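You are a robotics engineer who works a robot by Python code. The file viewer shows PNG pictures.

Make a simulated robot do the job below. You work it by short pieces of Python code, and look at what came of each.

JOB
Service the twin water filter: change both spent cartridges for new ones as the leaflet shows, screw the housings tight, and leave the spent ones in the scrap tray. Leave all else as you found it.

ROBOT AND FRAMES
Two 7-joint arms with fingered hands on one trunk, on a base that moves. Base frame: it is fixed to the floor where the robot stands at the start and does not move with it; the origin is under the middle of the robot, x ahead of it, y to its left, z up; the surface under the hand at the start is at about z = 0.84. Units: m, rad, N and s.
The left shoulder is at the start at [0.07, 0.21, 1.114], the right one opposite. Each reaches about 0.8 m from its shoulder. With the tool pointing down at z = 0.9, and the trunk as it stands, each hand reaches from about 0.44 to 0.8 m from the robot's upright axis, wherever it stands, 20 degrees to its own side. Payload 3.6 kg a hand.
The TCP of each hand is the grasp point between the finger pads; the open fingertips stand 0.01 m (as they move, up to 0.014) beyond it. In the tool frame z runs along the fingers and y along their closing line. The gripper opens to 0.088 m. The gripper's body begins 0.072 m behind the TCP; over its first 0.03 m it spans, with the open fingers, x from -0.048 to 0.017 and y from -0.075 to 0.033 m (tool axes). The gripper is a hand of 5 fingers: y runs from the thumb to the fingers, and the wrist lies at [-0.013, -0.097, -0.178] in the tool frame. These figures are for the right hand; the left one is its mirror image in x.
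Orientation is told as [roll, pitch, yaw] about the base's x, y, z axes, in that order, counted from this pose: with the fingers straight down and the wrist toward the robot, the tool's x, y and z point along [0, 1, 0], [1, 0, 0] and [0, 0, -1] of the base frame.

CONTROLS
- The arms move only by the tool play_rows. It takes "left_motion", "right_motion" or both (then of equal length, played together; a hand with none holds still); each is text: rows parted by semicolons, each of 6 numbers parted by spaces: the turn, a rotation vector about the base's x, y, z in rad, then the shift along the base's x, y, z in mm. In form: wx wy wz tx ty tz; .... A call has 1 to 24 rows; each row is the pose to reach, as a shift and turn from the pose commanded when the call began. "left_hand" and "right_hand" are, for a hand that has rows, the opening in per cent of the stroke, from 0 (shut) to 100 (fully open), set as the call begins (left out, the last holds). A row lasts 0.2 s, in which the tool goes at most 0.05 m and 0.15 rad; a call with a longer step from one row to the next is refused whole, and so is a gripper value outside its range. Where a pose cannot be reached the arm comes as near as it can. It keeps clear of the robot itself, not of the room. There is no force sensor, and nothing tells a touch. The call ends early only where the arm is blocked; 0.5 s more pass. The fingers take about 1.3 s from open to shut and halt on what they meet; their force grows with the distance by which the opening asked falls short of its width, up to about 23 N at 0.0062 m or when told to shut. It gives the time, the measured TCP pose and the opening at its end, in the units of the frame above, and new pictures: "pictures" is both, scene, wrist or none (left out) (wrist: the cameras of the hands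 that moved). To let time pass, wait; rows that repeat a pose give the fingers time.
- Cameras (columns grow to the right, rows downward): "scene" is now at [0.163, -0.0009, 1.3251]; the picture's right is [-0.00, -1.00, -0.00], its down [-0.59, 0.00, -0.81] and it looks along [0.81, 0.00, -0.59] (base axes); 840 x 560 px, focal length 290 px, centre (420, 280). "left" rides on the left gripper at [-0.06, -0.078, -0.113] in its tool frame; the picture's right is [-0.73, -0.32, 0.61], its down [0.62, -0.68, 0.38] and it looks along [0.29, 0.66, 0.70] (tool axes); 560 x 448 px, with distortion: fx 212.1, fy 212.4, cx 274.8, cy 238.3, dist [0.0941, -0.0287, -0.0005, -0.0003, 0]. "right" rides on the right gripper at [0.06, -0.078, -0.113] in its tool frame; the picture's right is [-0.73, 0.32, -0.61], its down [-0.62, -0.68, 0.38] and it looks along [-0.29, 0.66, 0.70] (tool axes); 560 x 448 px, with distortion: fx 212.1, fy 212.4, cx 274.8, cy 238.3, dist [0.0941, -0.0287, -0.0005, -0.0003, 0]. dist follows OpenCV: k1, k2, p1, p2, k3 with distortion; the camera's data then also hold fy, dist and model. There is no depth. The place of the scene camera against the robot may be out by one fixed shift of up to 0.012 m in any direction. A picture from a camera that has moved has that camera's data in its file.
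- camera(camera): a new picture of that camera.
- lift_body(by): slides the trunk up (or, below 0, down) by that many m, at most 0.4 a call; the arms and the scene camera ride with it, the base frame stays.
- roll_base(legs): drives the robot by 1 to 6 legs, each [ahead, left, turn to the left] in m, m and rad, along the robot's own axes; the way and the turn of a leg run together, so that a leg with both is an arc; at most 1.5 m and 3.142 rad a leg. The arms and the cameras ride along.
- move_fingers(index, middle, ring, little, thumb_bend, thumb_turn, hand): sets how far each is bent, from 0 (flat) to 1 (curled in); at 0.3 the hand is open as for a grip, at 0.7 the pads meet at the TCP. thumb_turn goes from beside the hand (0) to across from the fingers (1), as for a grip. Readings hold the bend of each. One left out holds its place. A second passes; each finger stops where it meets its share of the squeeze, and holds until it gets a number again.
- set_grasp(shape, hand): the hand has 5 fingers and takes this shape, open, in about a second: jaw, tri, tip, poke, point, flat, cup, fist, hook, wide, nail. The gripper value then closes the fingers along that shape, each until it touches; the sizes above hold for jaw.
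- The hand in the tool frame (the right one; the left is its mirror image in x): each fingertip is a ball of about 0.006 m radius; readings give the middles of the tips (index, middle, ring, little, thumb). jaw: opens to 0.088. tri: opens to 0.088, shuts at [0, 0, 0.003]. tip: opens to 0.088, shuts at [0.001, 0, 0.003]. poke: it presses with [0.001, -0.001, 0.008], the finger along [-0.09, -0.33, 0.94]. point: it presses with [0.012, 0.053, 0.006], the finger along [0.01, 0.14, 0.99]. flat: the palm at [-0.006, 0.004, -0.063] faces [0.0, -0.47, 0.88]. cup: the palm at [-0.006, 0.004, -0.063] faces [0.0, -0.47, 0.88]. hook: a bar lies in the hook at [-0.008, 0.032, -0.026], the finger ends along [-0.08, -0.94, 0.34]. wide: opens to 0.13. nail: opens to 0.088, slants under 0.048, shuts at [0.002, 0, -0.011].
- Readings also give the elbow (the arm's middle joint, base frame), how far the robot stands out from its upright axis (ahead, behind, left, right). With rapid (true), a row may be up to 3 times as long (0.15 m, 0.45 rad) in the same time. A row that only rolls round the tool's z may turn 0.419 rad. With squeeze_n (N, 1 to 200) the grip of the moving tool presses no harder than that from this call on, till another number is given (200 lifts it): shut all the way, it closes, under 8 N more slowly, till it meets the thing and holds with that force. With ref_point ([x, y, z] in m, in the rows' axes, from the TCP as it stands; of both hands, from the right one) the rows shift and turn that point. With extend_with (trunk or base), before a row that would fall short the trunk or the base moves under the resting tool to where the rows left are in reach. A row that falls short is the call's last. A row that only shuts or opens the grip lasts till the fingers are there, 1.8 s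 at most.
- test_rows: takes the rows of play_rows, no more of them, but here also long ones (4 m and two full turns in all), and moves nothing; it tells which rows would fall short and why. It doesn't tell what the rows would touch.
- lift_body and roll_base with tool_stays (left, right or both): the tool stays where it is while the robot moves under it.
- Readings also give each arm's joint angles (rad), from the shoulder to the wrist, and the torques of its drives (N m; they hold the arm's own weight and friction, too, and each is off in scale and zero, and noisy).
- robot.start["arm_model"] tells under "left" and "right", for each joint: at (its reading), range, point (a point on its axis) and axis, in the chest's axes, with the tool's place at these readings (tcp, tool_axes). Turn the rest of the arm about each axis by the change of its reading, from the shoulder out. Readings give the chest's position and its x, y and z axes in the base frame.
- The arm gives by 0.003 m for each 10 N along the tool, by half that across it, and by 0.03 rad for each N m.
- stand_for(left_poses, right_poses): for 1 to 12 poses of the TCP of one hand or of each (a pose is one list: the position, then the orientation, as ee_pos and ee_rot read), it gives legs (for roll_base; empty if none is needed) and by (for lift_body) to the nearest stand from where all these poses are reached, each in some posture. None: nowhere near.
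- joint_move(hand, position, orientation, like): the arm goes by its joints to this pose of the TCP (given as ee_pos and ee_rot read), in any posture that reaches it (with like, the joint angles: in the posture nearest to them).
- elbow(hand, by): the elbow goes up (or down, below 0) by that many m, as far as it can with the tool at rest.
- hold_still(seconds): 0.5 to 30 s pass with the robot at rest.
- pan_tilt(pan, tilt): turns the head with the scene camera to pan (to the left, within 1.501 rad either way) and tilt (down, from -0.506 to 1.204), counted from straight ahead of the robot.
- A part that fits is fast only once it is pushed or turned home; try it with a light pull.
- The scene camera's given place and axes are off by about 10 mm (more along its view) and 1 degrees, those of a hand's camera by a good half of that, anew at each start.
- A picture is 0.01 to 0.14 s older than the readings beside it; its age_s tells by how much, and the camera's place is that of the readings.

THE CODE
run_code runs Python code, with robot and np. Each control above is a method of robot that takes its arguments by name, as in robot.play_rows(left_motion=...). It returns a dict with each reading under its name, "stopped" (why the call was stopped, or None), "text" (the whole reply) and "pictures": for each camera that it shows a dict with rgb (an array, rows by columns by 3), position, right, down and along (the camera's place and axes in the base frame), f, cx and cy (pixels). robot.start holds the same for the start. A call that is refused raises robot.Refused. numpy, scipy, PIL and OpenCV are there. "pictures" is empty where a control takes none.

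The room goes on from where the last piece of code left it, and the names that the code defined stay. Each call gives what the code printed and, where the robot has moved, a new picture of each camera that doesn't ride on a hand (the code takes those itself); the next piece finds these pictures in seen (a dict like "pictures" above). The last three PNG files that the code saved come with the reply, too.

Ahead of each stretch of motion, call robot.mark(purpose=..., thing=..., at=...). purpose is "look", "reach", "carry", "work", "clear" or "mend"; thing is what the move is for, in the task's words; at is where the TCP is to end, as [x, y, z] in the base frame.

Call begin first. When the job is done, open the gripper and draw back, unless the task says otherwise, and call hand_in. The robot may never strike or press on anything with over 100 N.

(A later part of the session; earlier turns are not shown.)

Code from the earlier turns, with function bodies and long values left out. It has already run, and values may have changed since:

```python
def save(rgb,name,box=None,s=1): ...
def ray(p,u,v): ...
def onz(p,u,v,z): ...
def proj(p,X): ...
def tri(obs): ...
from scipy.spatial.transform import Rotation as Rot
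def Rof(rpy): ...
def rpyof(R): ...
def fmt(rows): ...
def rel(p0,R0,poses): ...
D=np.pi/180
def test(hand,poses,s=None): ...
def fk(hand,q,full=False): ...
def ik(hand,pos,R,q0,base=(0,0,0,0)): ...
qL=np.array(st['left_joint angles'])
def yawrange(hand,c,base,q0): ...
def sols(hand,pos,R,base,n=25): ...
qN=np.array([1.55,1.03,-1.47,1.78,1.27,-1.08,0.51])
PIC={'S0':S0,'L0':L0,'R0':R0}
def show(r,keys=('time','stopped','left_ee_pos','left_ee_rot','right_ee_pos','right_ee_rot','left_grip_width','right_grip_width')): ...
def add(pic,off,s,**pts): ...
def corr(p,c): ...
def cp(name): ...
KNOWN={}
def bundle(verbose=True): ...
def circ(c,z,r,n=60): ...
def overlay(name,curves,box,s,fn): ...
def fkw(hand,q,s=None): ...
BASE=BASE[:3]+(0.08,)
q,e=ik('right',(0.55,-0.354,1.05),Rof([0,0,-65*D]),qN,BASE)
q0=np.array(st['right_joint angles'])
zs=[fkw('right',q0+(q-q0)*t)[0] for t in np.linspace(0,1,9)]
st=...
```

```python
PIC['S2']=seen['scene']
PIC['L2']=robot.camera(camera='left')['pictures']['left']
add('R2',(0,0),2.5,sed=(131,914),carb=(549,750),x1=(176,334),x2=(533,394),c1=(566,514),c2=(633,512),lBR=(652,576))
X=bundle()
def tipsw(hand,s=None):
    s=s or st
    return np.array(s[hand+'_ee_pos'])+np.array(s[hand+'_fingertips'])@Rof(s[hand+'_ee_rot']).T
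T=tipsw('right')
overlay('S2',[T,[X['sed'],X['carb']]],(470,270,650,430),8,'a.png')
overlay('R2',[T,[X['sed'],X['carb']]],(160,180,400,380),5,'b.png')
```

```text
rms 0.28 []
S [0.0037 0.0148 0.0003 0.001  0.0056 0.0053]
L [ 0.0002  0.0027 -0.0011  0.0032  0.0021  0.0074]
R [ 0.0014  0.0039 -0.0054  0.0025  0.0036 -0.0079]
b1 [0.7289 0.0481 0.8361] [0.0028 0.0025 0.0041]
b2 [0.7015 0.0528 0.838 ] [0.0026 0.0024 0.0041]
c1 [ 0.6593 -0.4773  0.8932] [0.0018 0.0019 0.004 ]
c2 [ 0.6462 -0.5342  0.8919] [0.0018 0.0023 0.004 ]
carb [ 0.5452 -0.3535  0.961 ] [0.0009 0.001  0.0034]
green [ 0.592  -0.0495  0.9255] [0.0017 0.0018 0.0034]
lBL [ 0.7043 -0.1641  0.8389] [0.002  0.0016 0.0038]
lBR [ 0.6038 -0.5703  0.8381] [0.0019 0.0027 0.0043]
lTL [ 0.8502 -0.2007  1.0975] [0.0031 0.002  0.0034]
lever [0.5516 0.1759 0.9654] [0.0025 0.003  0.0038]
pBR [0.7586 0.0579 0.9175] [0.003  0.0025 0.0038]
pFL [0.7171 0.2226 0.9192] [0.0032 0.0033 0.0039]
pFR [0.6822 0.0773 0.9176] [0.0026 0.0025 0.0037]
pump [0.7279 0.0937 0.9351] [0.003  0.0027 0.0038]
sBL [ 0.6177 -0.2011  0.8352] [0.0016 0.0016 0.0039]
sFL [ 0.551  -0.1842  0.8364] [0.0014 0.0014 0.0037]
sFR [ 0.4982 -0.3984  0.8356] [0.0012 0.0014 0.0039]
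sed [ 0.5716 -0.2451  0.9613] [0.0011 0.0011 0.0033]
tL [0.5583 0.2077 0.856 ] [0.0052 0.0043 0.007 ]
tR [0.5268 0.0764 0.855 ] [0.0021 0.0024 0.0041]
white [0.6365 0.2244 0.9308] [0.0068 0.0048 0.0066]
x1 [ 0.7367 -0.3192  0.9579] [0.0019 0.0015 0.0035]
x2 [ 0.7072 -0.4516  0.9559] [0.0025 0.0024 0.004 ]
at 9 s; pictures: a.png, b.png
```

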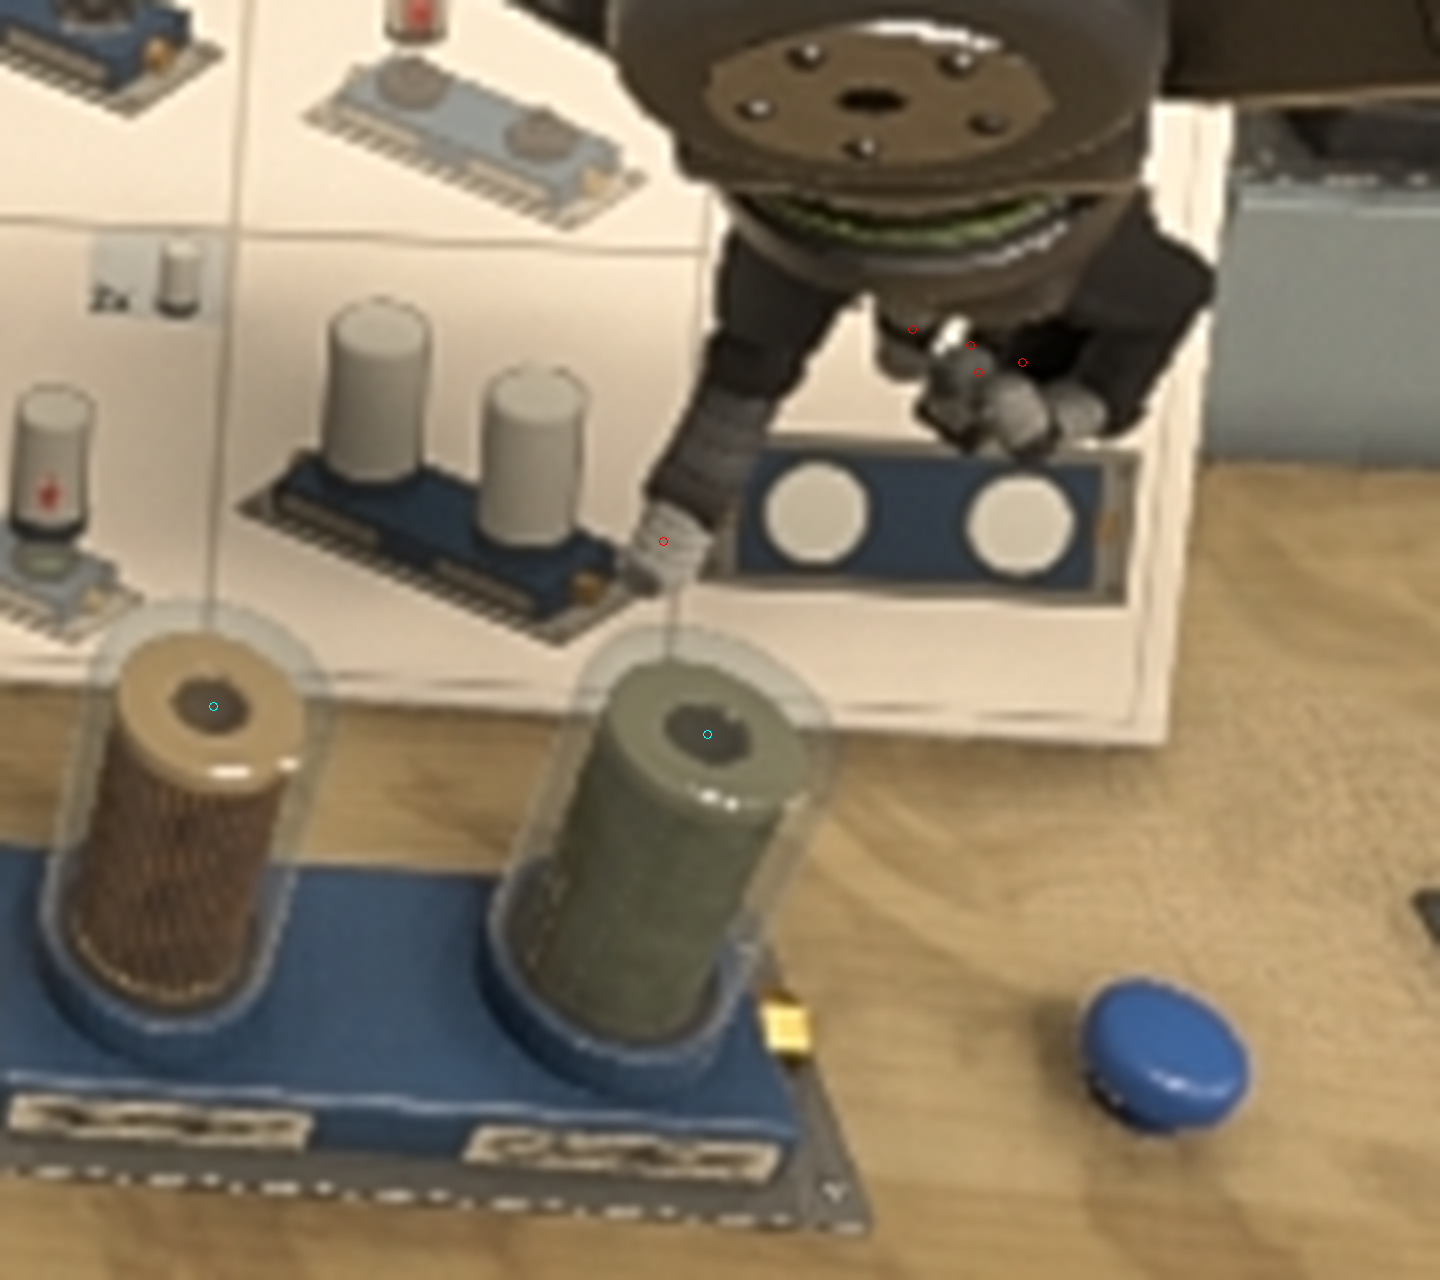

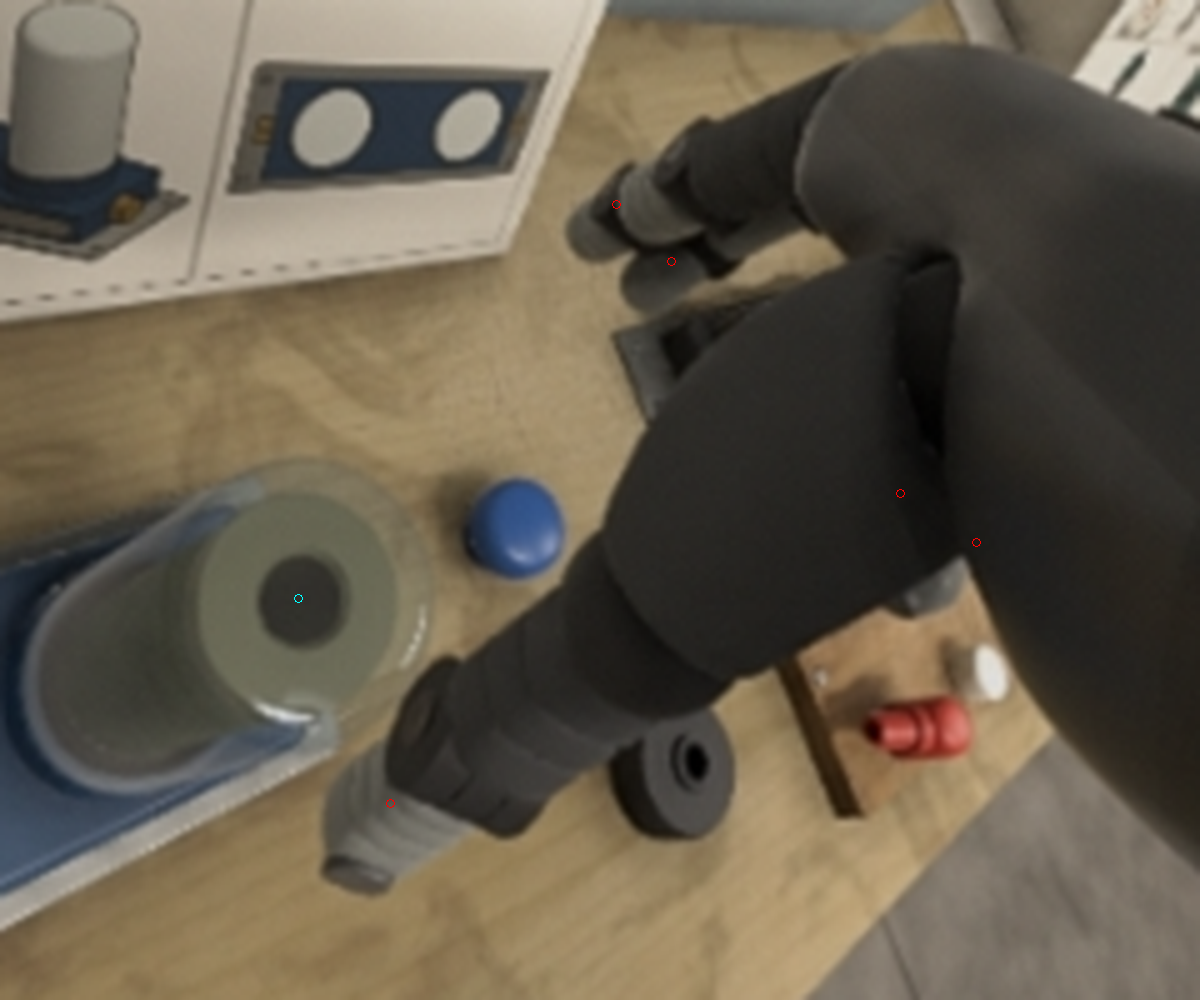

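```python
add('S2',(470,270),8,sed=(211,706),carb=(707,735),x1=(232,234),lBR=(1166,743),c1=(816,513),c2=(1021,524),sFR=(834,1191),th2=(652,567),ix2=(901,354))
add('R2',(160,180),5,ix2=(598,230),md2=(655,279),th2=(377,838))
for n,i in (('ix2',0),('md2',1),('th2',4)): KNOWN[n]=(T[i],np.array([.0015]*3))
X=bundle()
TL=tipsw('left')
overlay('S2',[TL],(320,220,420,310),8,'a.png')
overlay('L2',[TL],(160,180,400,380),5,'b.png')
```

```text
rms 0.27 []
S [ 0.0038  0.0112 -0.0008  0.001   0.0073  0.0042]
L [-0.0017  0.0006 -0.0028  0.005   0.003   0.0067]
R [ 0.0034  0.0014 -0.0078  0.0012  0.0067 -0.0088]
b1 [0.7303 0.0469 0.8392] [0.0026 0.0022 0.0029]
b2 [0.7028 0.0516 0.8411] [0.0025 0.0022 0.0029]
c1 [ 0.6598 -0.478   0.8977] [0.0016 0.0018 0.0024]
c2 [ 0.6467 -0.5351  0.8965] [0.0017 0.0021 0.0024]
carb [ 0.5459 -0.3541  0.9654] [0.0007 0.0008 0.0014]
green [ 0.593  -0.0505  0.929 ] [0.0016 0.0016 0.0019]
ix2 [ 0.5774 -0.3947  1.0482] [0.0008 0.0011 0.0011]
lBL [ 0.7052 -0.1653  0.8426] [0.0018 0.0015 0.0024]
lBR [ 0.6042 -0.5715  0.8428] [0.0018 0.0026 0.0029]
lTL [ 0.8505 -0.2013  1.1014] [0.0029 0.0017 0.002 ]
lever [0.5528 0.1749 0.9686] [0.0024 0.0027 0.0026]
md2 [ 0.5647 -0.4022  1.0473] [0.0008 0.0013 0.0012]
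pBR [0.7599 0.0567 0.9207] [0.0029 0.0022 0.0026]
pFL [0.7184 0.2215 0.922 ] [0.0031 0.003  0.0029]
pFR [0.6834 0.0763 0.9207] [0.0025 0.0022 0.0024]
pump [0.7292 0.0926 0.9382] [0.0029 0.0024 0.0025]
sBL [ 0.6187 -0.2023  0.8389] [0.0015 0.0014 0.0026]
sFL [ 0.552  -0.1853  0.8403] [0.0013 0.0012 0.0022]
sFR [ 0.499  -0.3992  0.84  ] [0.001  0.0013 0.0022]
sed [ 0.5724 -0.2458  0.9655] [0.0009 0.0009 0.0014]
tL [0.5595 0.2066 0.859 ] [0.0052 0.004  0.0064]
tR [0.528  0.0753 0.8583] [0.002  0.0021 0.0029]
th2 [ 0.5282 -0.3073  1.0495] [0.0008 0.0008 0.0011]
white [0.6379 0.2234 0.9338] [0.0068 0.0046 0.006 ]
x1 [ 0.7373 -0.32    0.962 ] [0.0017 0.0013 0.002 ]
x2 [ 0.7078 -0.4523  0.9603] [0.0024 0.0024 0.0025]
at 9 s; pictures: a.png, b.png
```

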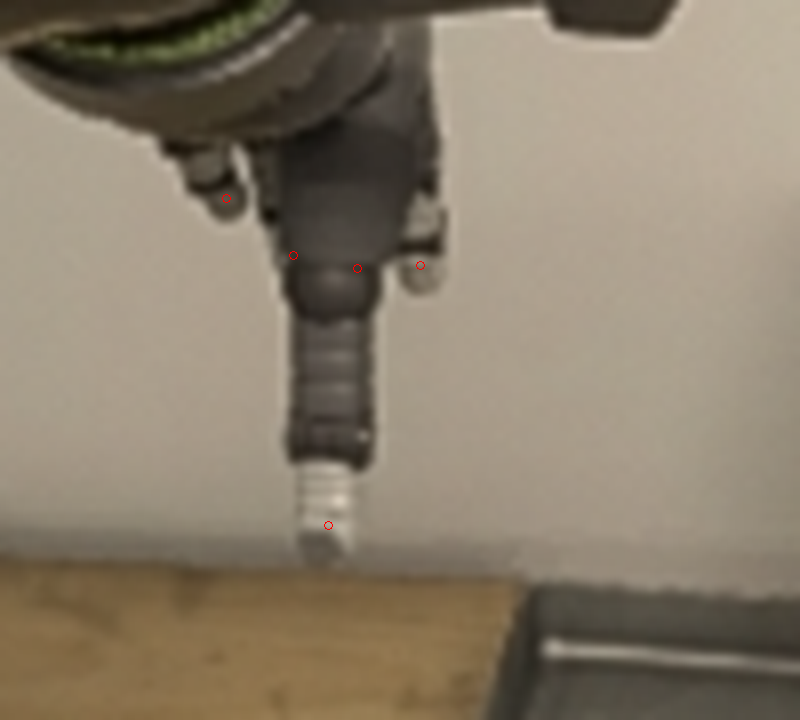

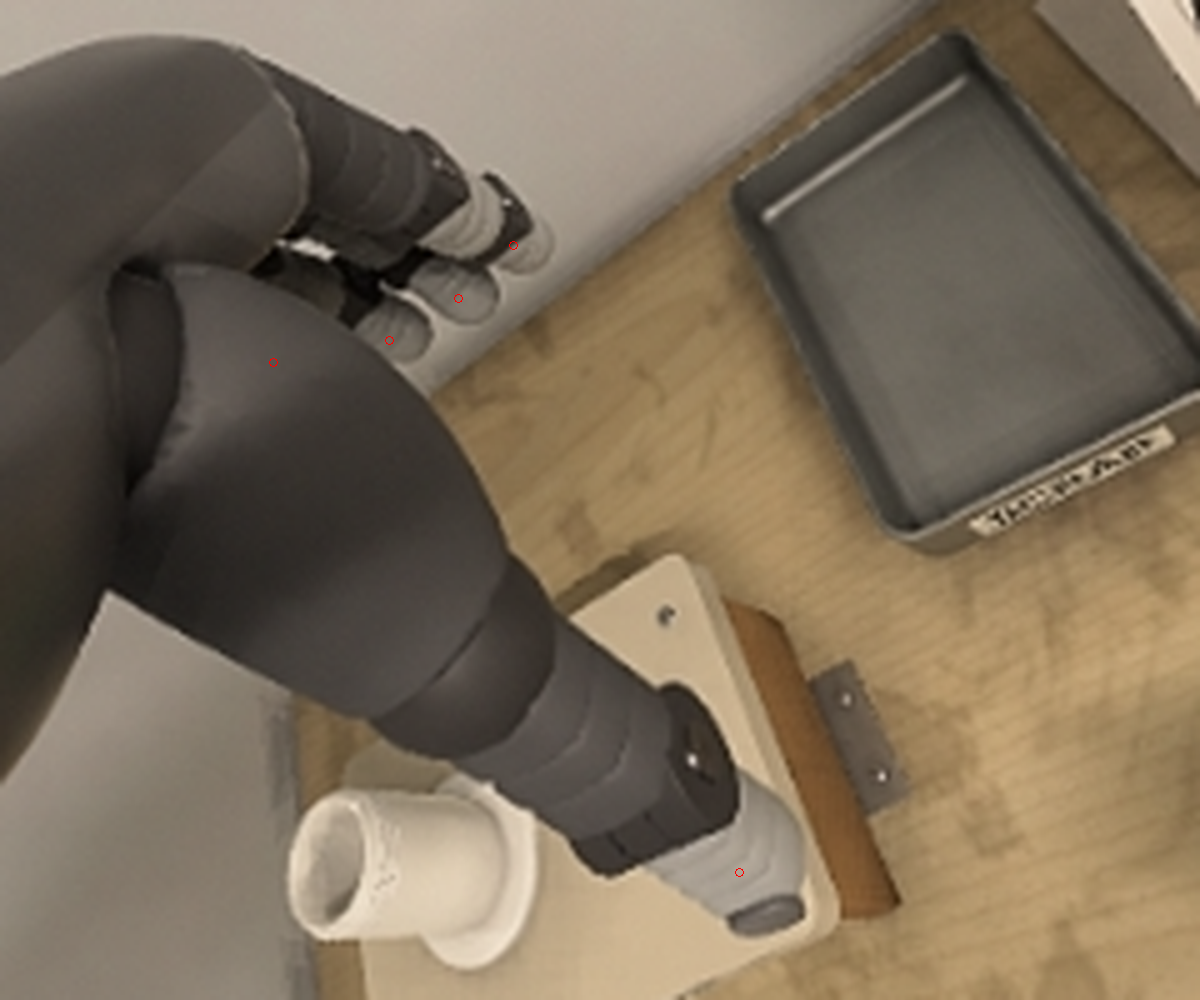

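```python
def t2w(hand,pts,s=None):
    s=s or st
    return np.array(s[hand+'_ee_pos'])+np.atleast_2d(pts)@Rof(s[hand+'_ee_rot']).T
cur=[t2w('right',[[-0.023,y,z] for y in np.linspace(-0.012,0.035,12)]) for z in (-0.01,-0.02,-0.03)]
overlay('S2',cur,(540,285,640,355),12,'a.png')
CB=X['carb'][:2].copy();SD=X['sed'][:2].copy()
print(test('right',[((*CB,0.957),Rof([0,0,a*D])) for a in range(-65,126,10)]))
```

```text
right hand would fall short: row 19, 20 (row 19: joint 3, 6 at its end (1 is at the shoulder); short by 0.002 m and 2.339 rad; another posture of the arm reaches the last pose; with extend_with the robot looks for a place from which the rows are in reach)
right fingertips at the last pose, as now bent (base frame): [[0.511, -0.318, 0.954], [0.522, -0.309, 0.953], [0.566, -0.347, 1.0], [0.575, -0.343, 1.003], [0.574, -0.395, 0.955]]
at 9 s; pictures: scene, a.png
```

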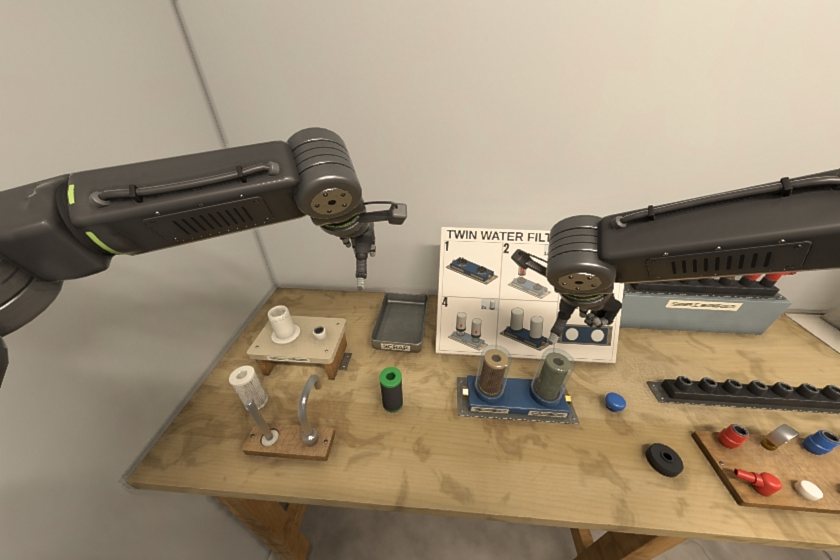

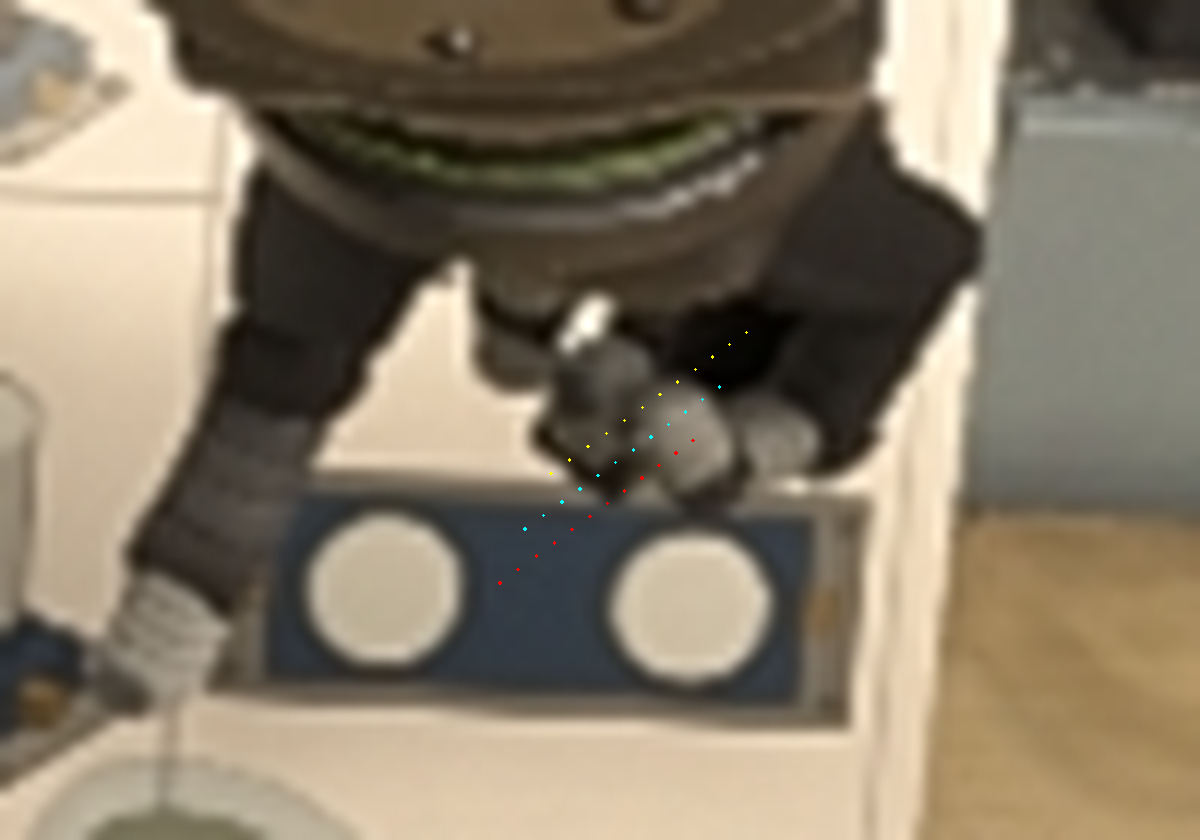

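```python
from scipy.spatial.transform import Slerp
CMD={'right':(np.array([0.55,-0.354,1.05]),Rof([0,0,-65*D])),'left':(np.array(st['left_ee_pos']),Rof(st['left_ee_rot']))}
def P(x,y,z,yaw,pitch=0,roll=0): return (np.array([x,y,z],float),Rof([roll*D,pitch*D,yaw*D]))
def seg(a,b,ds=0.035,da=0.14,n=None):
    ang=Rot.from_matrix(b[1]@a[1].T).as_rotvec()
    if n is None: n=max(1,int(np.ceil(max(np.linalg.norm(b[0]-a[0])/ds,np.linalg.norm(ang)/da)-1e-6)))
    return [(a[0]+(b[0]-a[0])*k/n,Rot.from_rotvec(ang*k/n).as_matrix()@a[1]) for k in range(1,n+1)]
def path(hand,*wps):
    out=[];a=CMD[hand]
    for w in wps:
        kw=w[2] if len(w)>2 else {}
        out+=seg(a,w[:2],**kw);a=w[:2]
    return out
def W(p,**kw): return (p[0],p[1],kw)
def brief(h,s=None):
    s=s or st
    print('t',s['time'],h,'stopped:',s['stopped'],'pos',s[h+'_ee_pos'],'rot',(np.array(s[h+'_ee_rot'])/D).round(1),'err mm',((np.array(s[h+'_ee_pos'])-CMD[h][0])*1000).round(1),'rerr',(Rot.from_matrix(Rof(s[h+'_ee_rot'])@CMD[h][1].T).as_rotvec()/D).round(1),'w',s[h+'_grip_width'])
LOG=[]
def play(right=None,left=None,rh=None,lh=None,quiet=False,**kw):
    global st
    n=max(len(right or []),len(left or []));mv={}
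    for h,ps in (('right',right),('left',left)):
        if ps: mv[h]=list(ps)+[ps[-1]]*(n-len(ps))
    for i in range(0,n,24):
        a=dict(kw)
        for h in mv: a[h+'_motion']=fmt(rel(*CMD[h],mv[h][i:i+24]))
        if i==0:
            if rh is not None: a['right_hand']=rh
            if lh is not None: a['left_hand']=lh
        st=robot.play_rows(**a);LOG.append(st)
        for h in mv: CMD[h]=mv[h][i:i+24][-1]
        if st['stopped']:
            print('STOPPED',st['text']);break
    if not quiet:
        for h in mv: brief(h)
    return st['stopped'] is None
def tst(hand,poses):
    out=[]
    r=robot.test_rows(**{hand+'_motion':fmt(rel(*CMD[hand],poses))});return r['text'].split('\n')[0]
def grip(h,v,**kw): return play(**{h:[CMD[h]],h[0]+'h':v},**kw)
def fingers(h): print('  tips',st[h+'_fingertips'],'bend',st[h+'_bend'],'\n  q',st[h+'_joint angles'],'tq',st[h+'_joint torques'])
def snap(name,s=None,box=None,fn=None):
    c={'S':'scene','L':'left','R':'right'}[name[0]]
    PIC[name]=robot.camera(camera=c)['pictures'][c]
    if s: save(PIC[name]['rgb'],fn or name[0].lower()+'.png',box,s)
ZH=0.957
play(right=path('right',W(P(*CB,1.0,-65),ds=0.03),W(P(*CB,ZH,-65),ds=0.016)),rh=90)
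fingers('right');snap('R3')
grip('right',0);fingers('right')
snap('R4',4,(100,150,400,420))
```

```text
t 10.7 right stopped: None pos [0.5449, -0.3545, 0.9564] rot [  0.    0.1 -65. ] err mm [-1.  -0.4 -0.6] rerr [ 0.1  0.  -0. ] w 0.0785
  tips [[0.0074, 0.0448, 0.0027], [-0.0066, 0.0452, 0.0021], [-0.0208, -0.0069, -0.0467], [-0.0305, -0.007, -0.0514], [-0.0002, -0.0458, 0.0021]] bend [0.35, 0.34, 0.95, 0.96, 0.34, 0.98] 
  q [2.164, 0.625, -2.531, 2.04, 1.222, -1.269, 2.361] tq [11.55, -2.23, 3.27, -0.55, -0.28, -0.33, 0.0]
t 12.3 right stopped: None pos [0.5445, -0.3543, 0.9567] rot [  0.    0.1 -65. ] err mm [-1.4 -0.2 -0.3] rerr [ 0.1  0.  -0. ] w 0.0493
  tips [[0.0084, 0.0306, 0.003], [-0.0079, 0.0297, 0.0034], [-0.0211, -0.0059, -0.0494], [-0.0311, -0.0061, -0.0541], [-0.0002, -0.0325, 0.0032]] bend [0.47, 0.48, 0.97, 0.98, 0.48, 1.0] 
  q [2.164, 0.625, -2.531, 2.042, 1.222, -1.269, 2.361] tq [12.03, -2.69, 3.44, -0.66, -0.39, -0.24, -0.06]
at 12 s; pictures: scene, r.png
```

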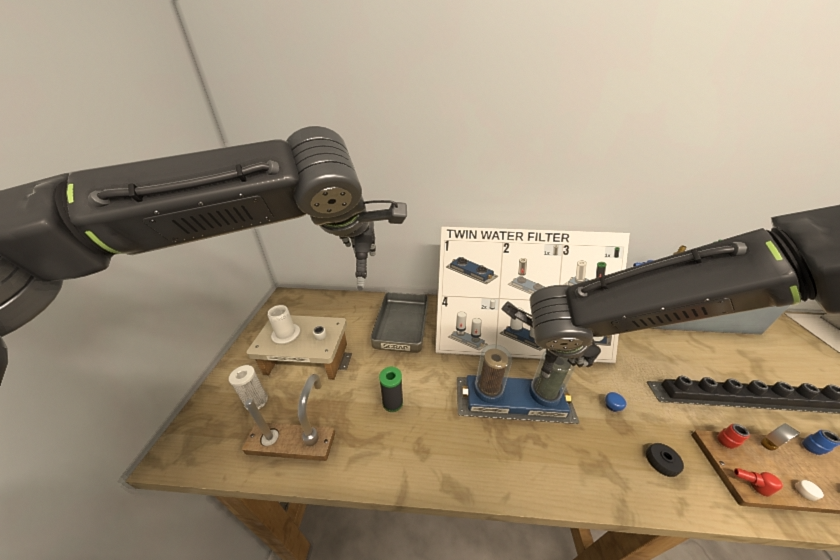

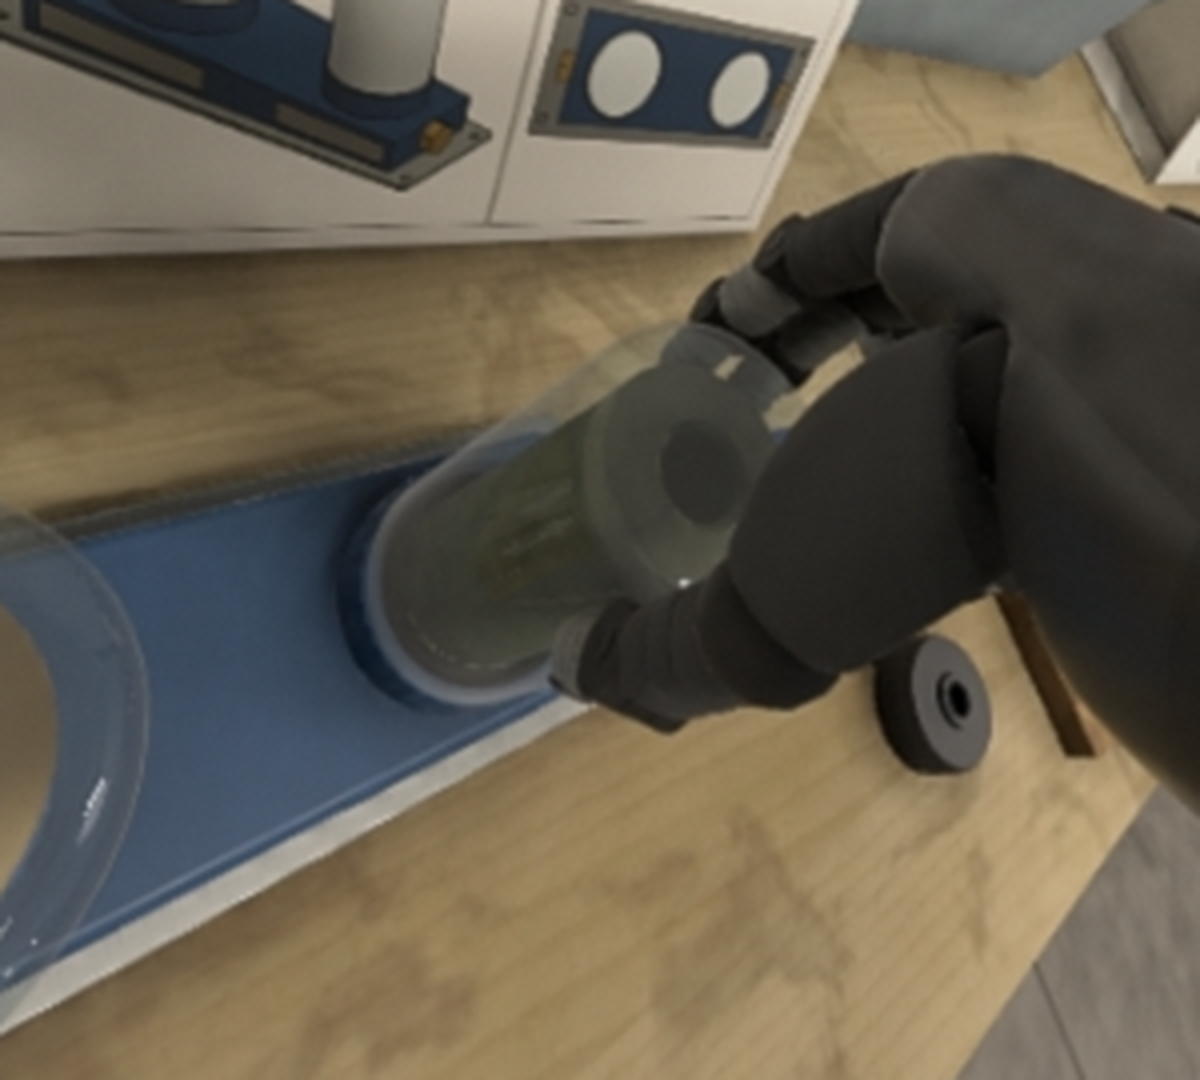

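```python
def twist(h,c,y0,y1,z0,z1,step=0.145):
    n=int(np.ceil(abs(y1-y0)*D/step))
    return [P(c[0],c[1],z0+(z1-z0)*k/n,y0+(y1-y0)*k/n) for k in range(1,n+1)]
def centre(h,s=None):
    s=s or st
    t=np.array(s[h+'_fingertips'])[[0,1,4]]
    A=2*(t[1:,:2]-t[0,:2]);b=(t[1:,:2]**2).sum(1)-(t[0,:2]**2).sum()
    c=np.linalg.solve(A,b);r=np.linalg.norm(t[0,:2]-c)
    w=t2w(h,[c[0],c[1],0.003],s)[0]
    print('  grip centre tool',(c*1000).round(1),'r',round(r*1000,1),'world',w.round(4),'tip z',t[:,2]);return c,w
centre('right')
robot.mark(purpose='work',thing='carbon housing',at=[float(CB[0]),float(CB[1]),ZH+0.0015])
play(right=twist('right',CB,-65,100,ZH,ZH+0.0015));fingers('right');centre('right')
snap('R5',4,(100,150,400,420))
snap('S5',8,(470,300,650,440))
```

```text
grip centre tool [ 2.  -0.7] r 31.9 world [ 0.546  -0.3529  0.9537] tip z [0.003  0.0034 0.0032]
t 16.9 right stopped: None pos [0.547, -0.3547, 0.9588] rot [-1.000e-01 -2.000e-01  1.002e+02] err mm [ 1.1 -0.6  0.3] rerr [ 0.2 -0.   0.2] w 0.0435
  tips [[0.0066, 0.0313, 0.0031], [-0.0079, 0.0297, 0.0034], [-0.0213, -0.0037, -0.0555], [-0.0311, -0.0044, -0.0595], [0.0005, -0.031, 0.0031]] bend [0.48, 0.48, 1.0, 1.0, 0.52, 1.0] 
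  q [1.662, 0.956, -1.894, 1.429, 2.328, -1.309, -1.627] tq [11.32, -0.66, 3.91, 0.14, 0.16, -0.59, 0.01]
  grip centre tool [2.7 0.2] r 31.3 world [ 0.5443 -0.3549  0.9558] tip z [0.0031 0.0034 0.0031]
at 17 s; pictures: scene, r.png, s.png
```

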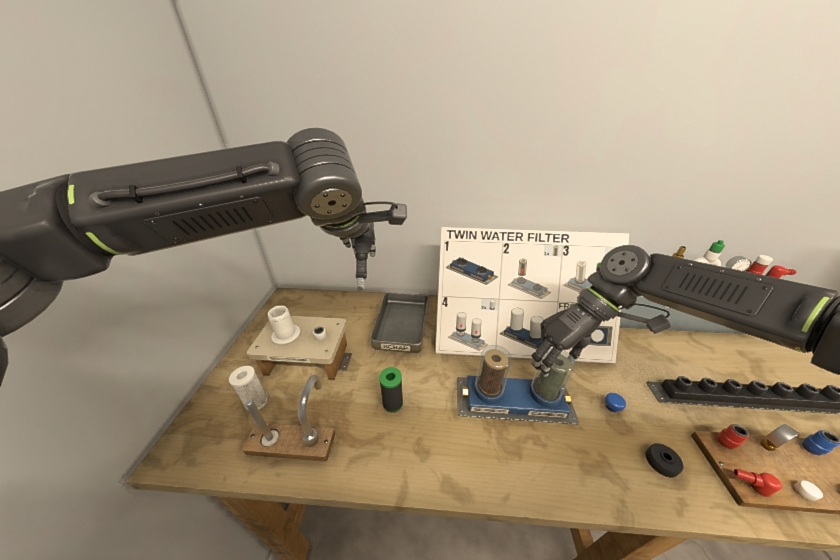

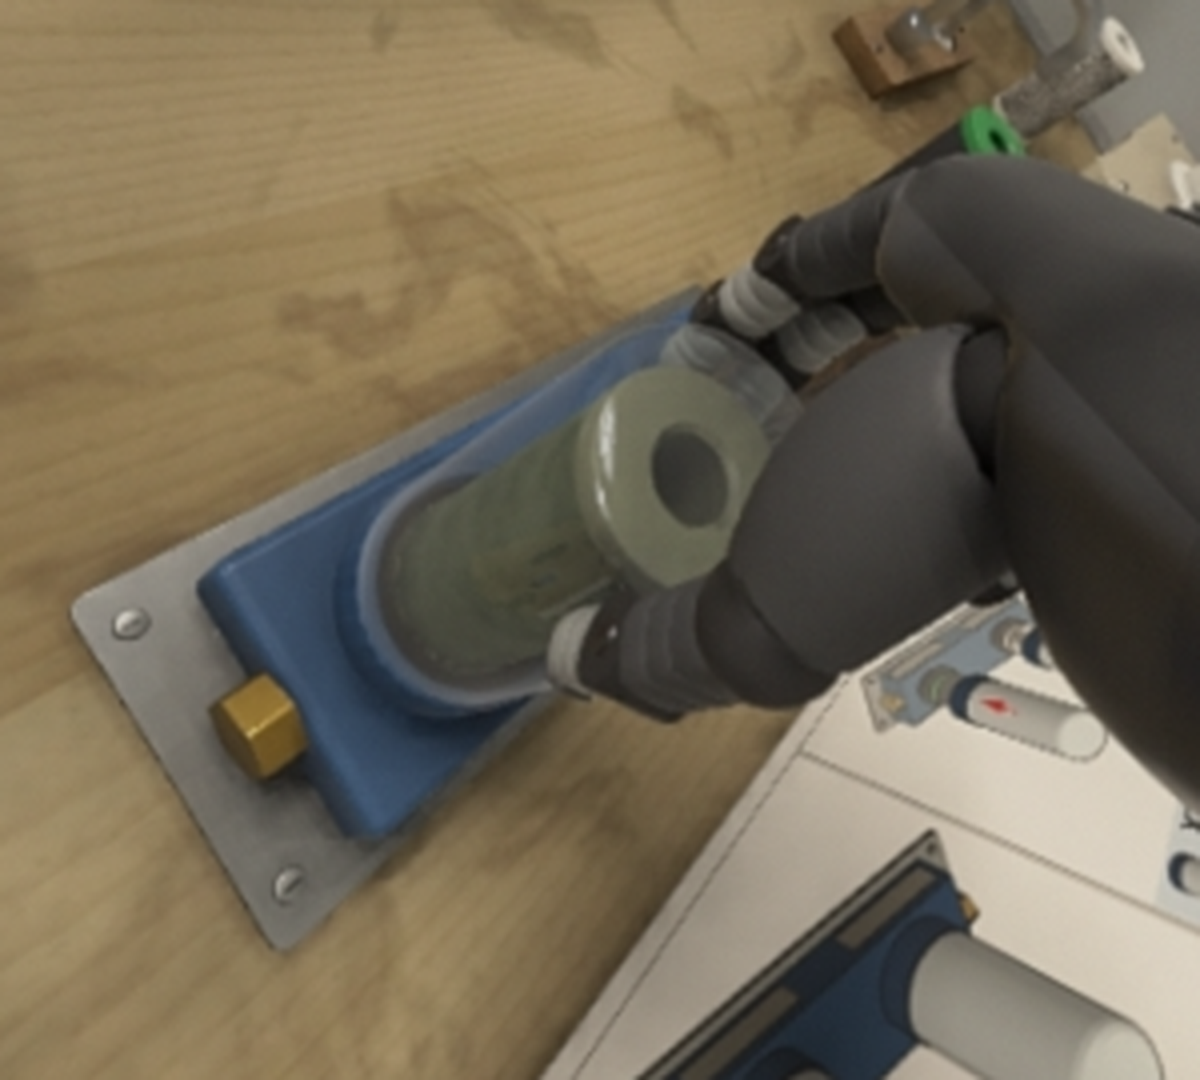

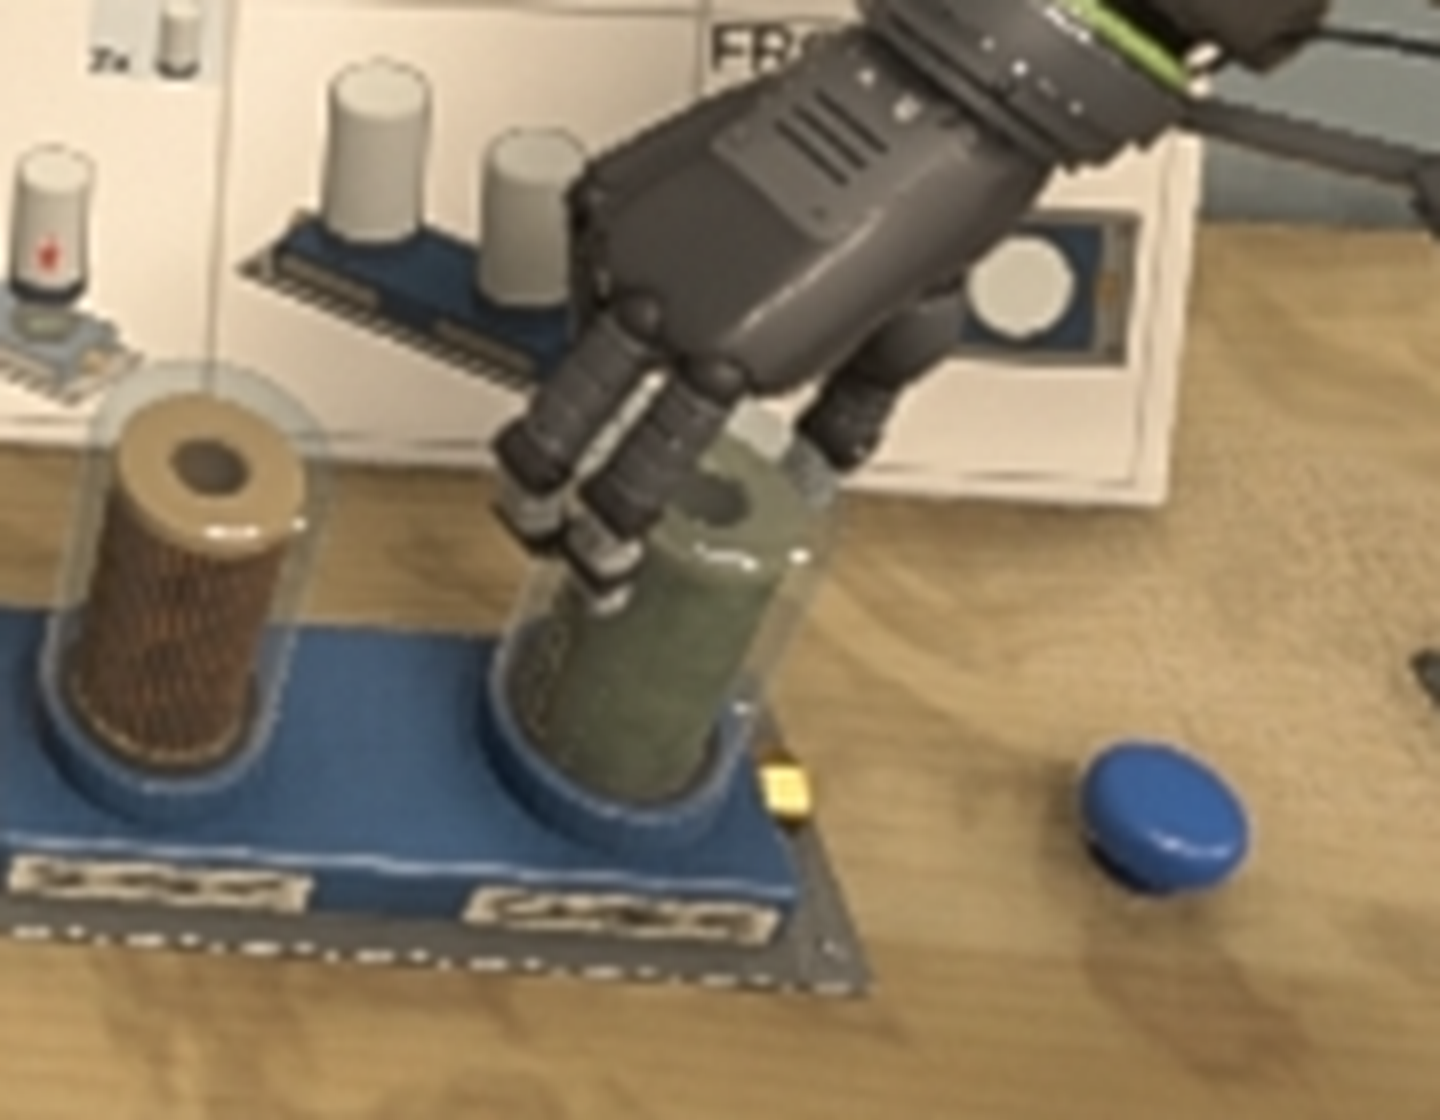

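```python
play(right=[P(*CB,ZH+0.0055,100)]);fingers('right');centre('right')
snap('R6',4,(100,150,400,420))
snap('S6',8,(470,300,650,440))
```

```text
t 17.3 right stopped: None pos [0.5469, -0.3538, 0.9592] rot [ 2.000e-01 -1.000e-01  1.002e+02] err mm [ 1.   0.3 -3.3] rerr [0.1 0.2 0.2] w 0.0436
  tips [[0.0066, 0.0313, 0.0031], [-0.0079, 0.0297, 0.0034], [-0.0213, -0.0037, -0.0555], [-0.0311, -0.0044, -0.0595], [0.0005, -0.031, 0.0031]] bend [0.47, 0.48, 1.0, 1.0, 0.52, 1.0] 
  q [1.663, 0.958, -1.892, 1.433, 2.327, -1.314, -1.621] tq [15.45, 0.39, 6.68, -0.01, 0.67, -0.59, 0.06]
  grip centre tool [2.7 0.2] r 31.3 world [ 0.5442 -0.354   0.9562] tip z [0.0031 0.0034 0.0031]
at 17 s; pictures: scene, r.png, s.png
```

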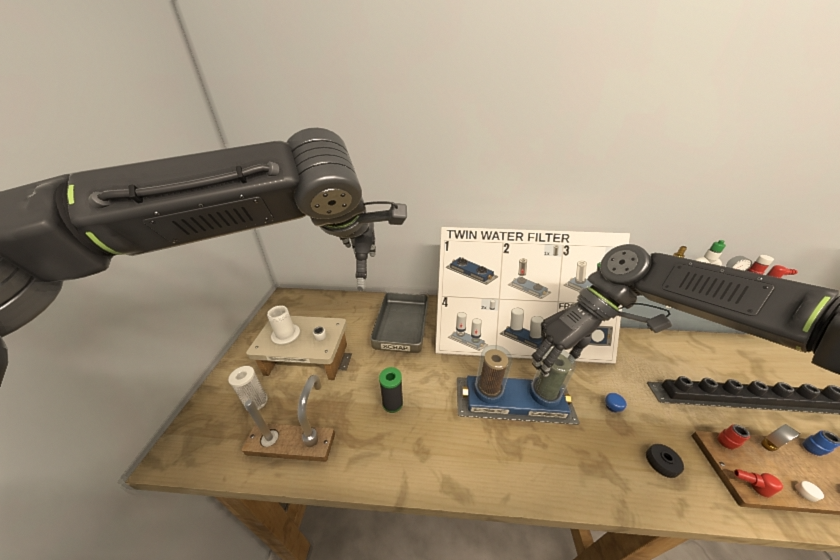

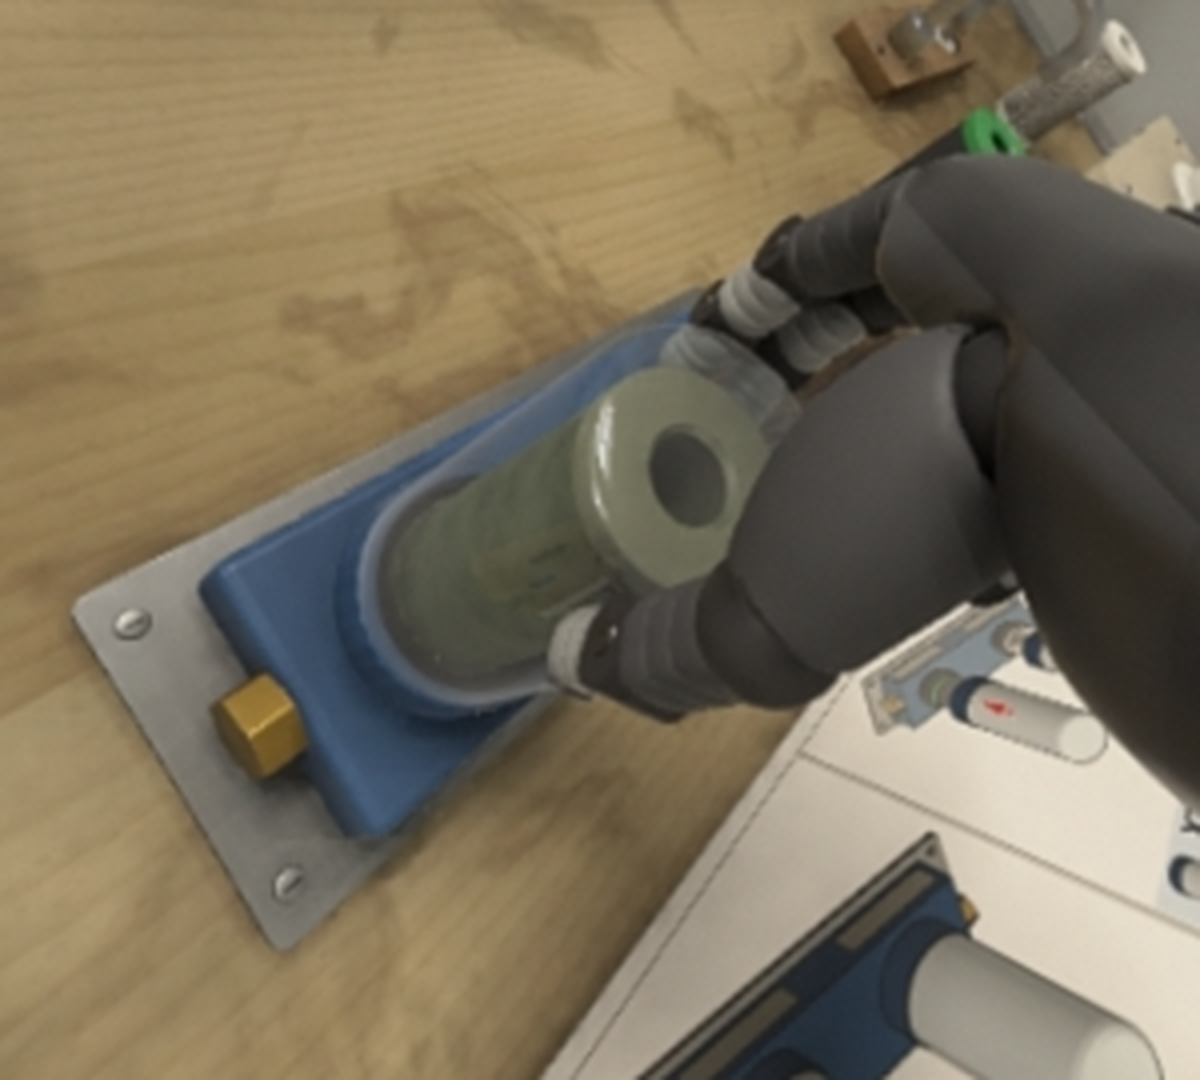

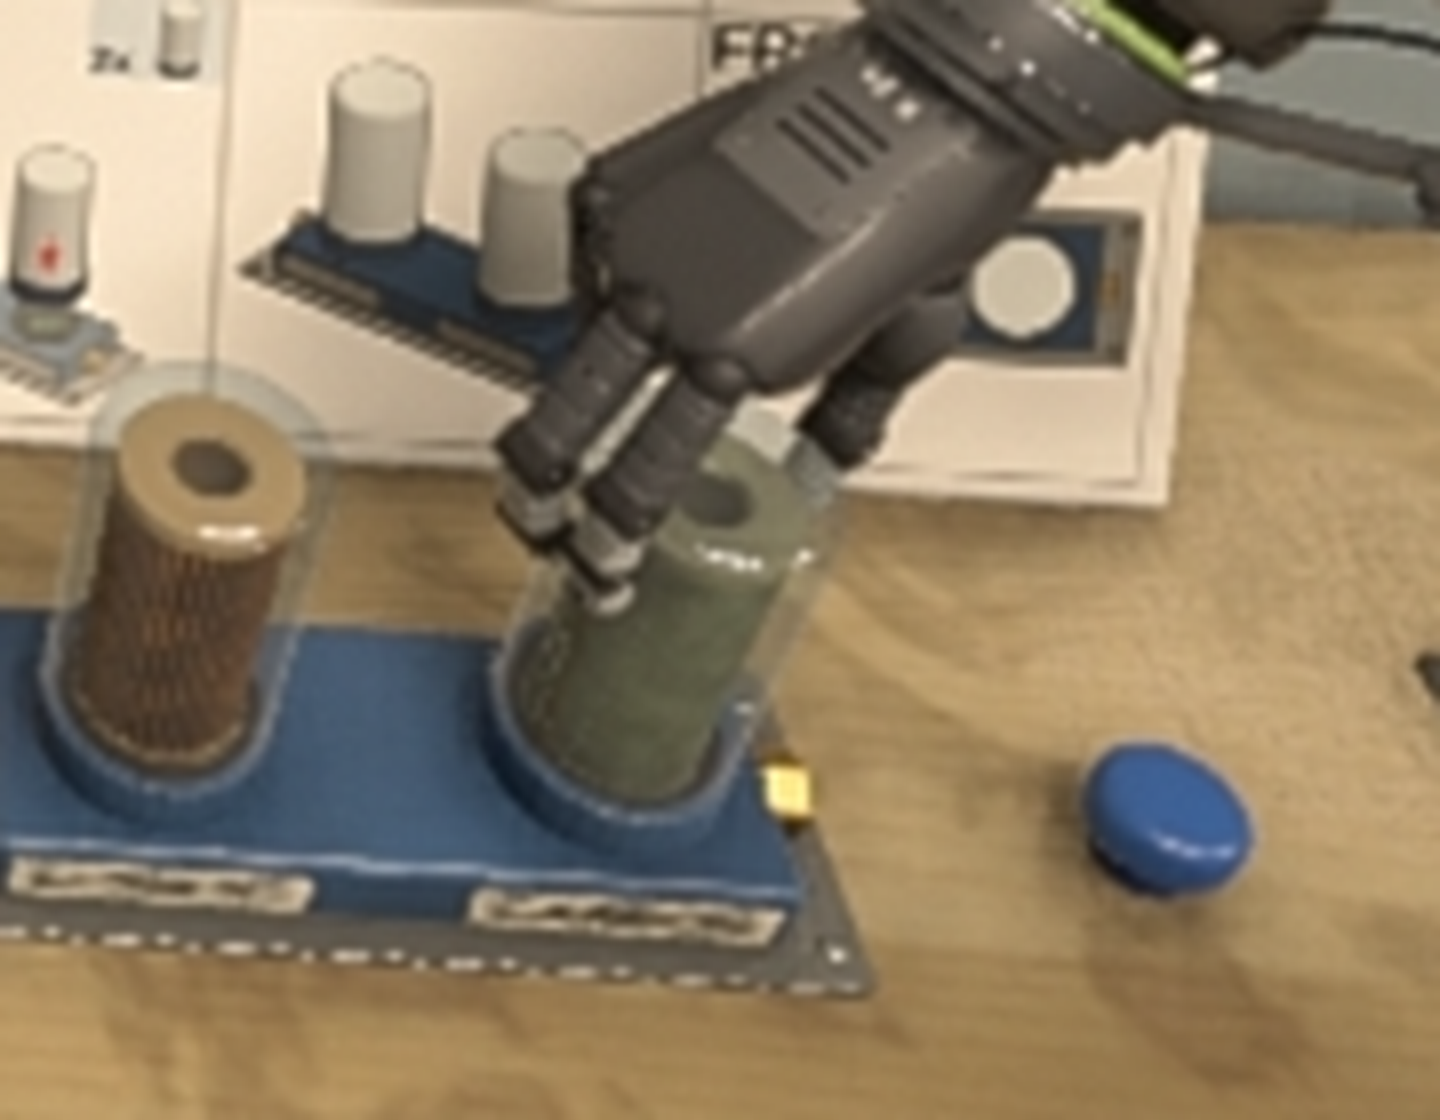

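```python
def regrip(h,c,y0,y1,z,op=85):
    play(**{h:[P(c[0],c[1],z,y0)],h[0]+'h':op},quiet=True)
    if st[h+'_grip_width']<0.066: grip(h,op,quiet=True)
    ok=play(**{h:twist(h,c,y0,y1,z,z,step=0.33)},quiet=True)
    if ok: grip(h,0);centre(h)
    return ok
CB=np.array([0.5452,-0.354])
grip('right',85)
if play(right=[P(*CB,ZH+0.002,95)]+twist('right',CB,95,-65,ZH+0.002,ZH+0.002,step=0.33)):
    grip('right',0);centre('right')
    play(right=twist('right',CB,-65,95,ZH+0.002,ZH+0.005)+[P(*CB,ZH+0.008,100)]);fingers('right');centre('right')
snap('R7',4,(100,150,400,420))
snap('S7',8,(470,300,650,440))
```

```text
t 19.1 right stopped: None pos [0.5464, -0.3552, 0.9627] rot [  0.1  -0.3 100. ] err mm [ 0.5 -1.1  0.2] rerr [0.3 0.2 0. ] w 0.0744
t 22.3 right stopped: None pos [0.5442, -0.3537, 0.9579] rot [ -0.1  -0.2 -64.7] err mm [-1.   0.3 -1.1] rerr [-0.2 -0.   0.3] w 0.0744
t 24.9 right stopped: None pos [0.5442, -0.3537, 0.9577] rot [ -0.1  -0.2 -64.9] err mm [-1.   0.3 -1.3] rerr [-0.2 -0.   0.1] w 0.0436
  grip centre tool [-0.2  0.4] r 31.3 world [ 0.5442 -0.3541  0.9547] tip z [0.0031 0.0027 0.0029]
t 29.6 right stopped: None pos [0.5447, -0.3545, 0.9609] rot [  0.2  -0.3 100.2] err mm [-0.5 -0.5 -4.1] rerr [0.3 0.2 0.2] w 0.0434
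  tips [[0.0076, 0.0307, 0.0031], [-0.0078, 0.0307, 0.0028], [-0.0224, -0.0028, -0.055], [-0.0317, -0.0049, -0.06], [0.0004, -0.0301, 0.0024]] bend [0.47, 0.47, 1.0, 1.0, 0.55, 1.0] 
  q [1.66, 0.96, -1.899, 1.433, 2.33, -1.306, -1.628] tq [17.12, -1.39, 7.67, 0.32, 1.19, -0.01, 0.03]
  grip centre tool [-0.1  0.8] r 30.9 world [ 0.5446 -0.3537  0.9579] tip z [0.0031 0.0028 0.0024]
at 30 s; pictures: scene, r.png, s.png
```

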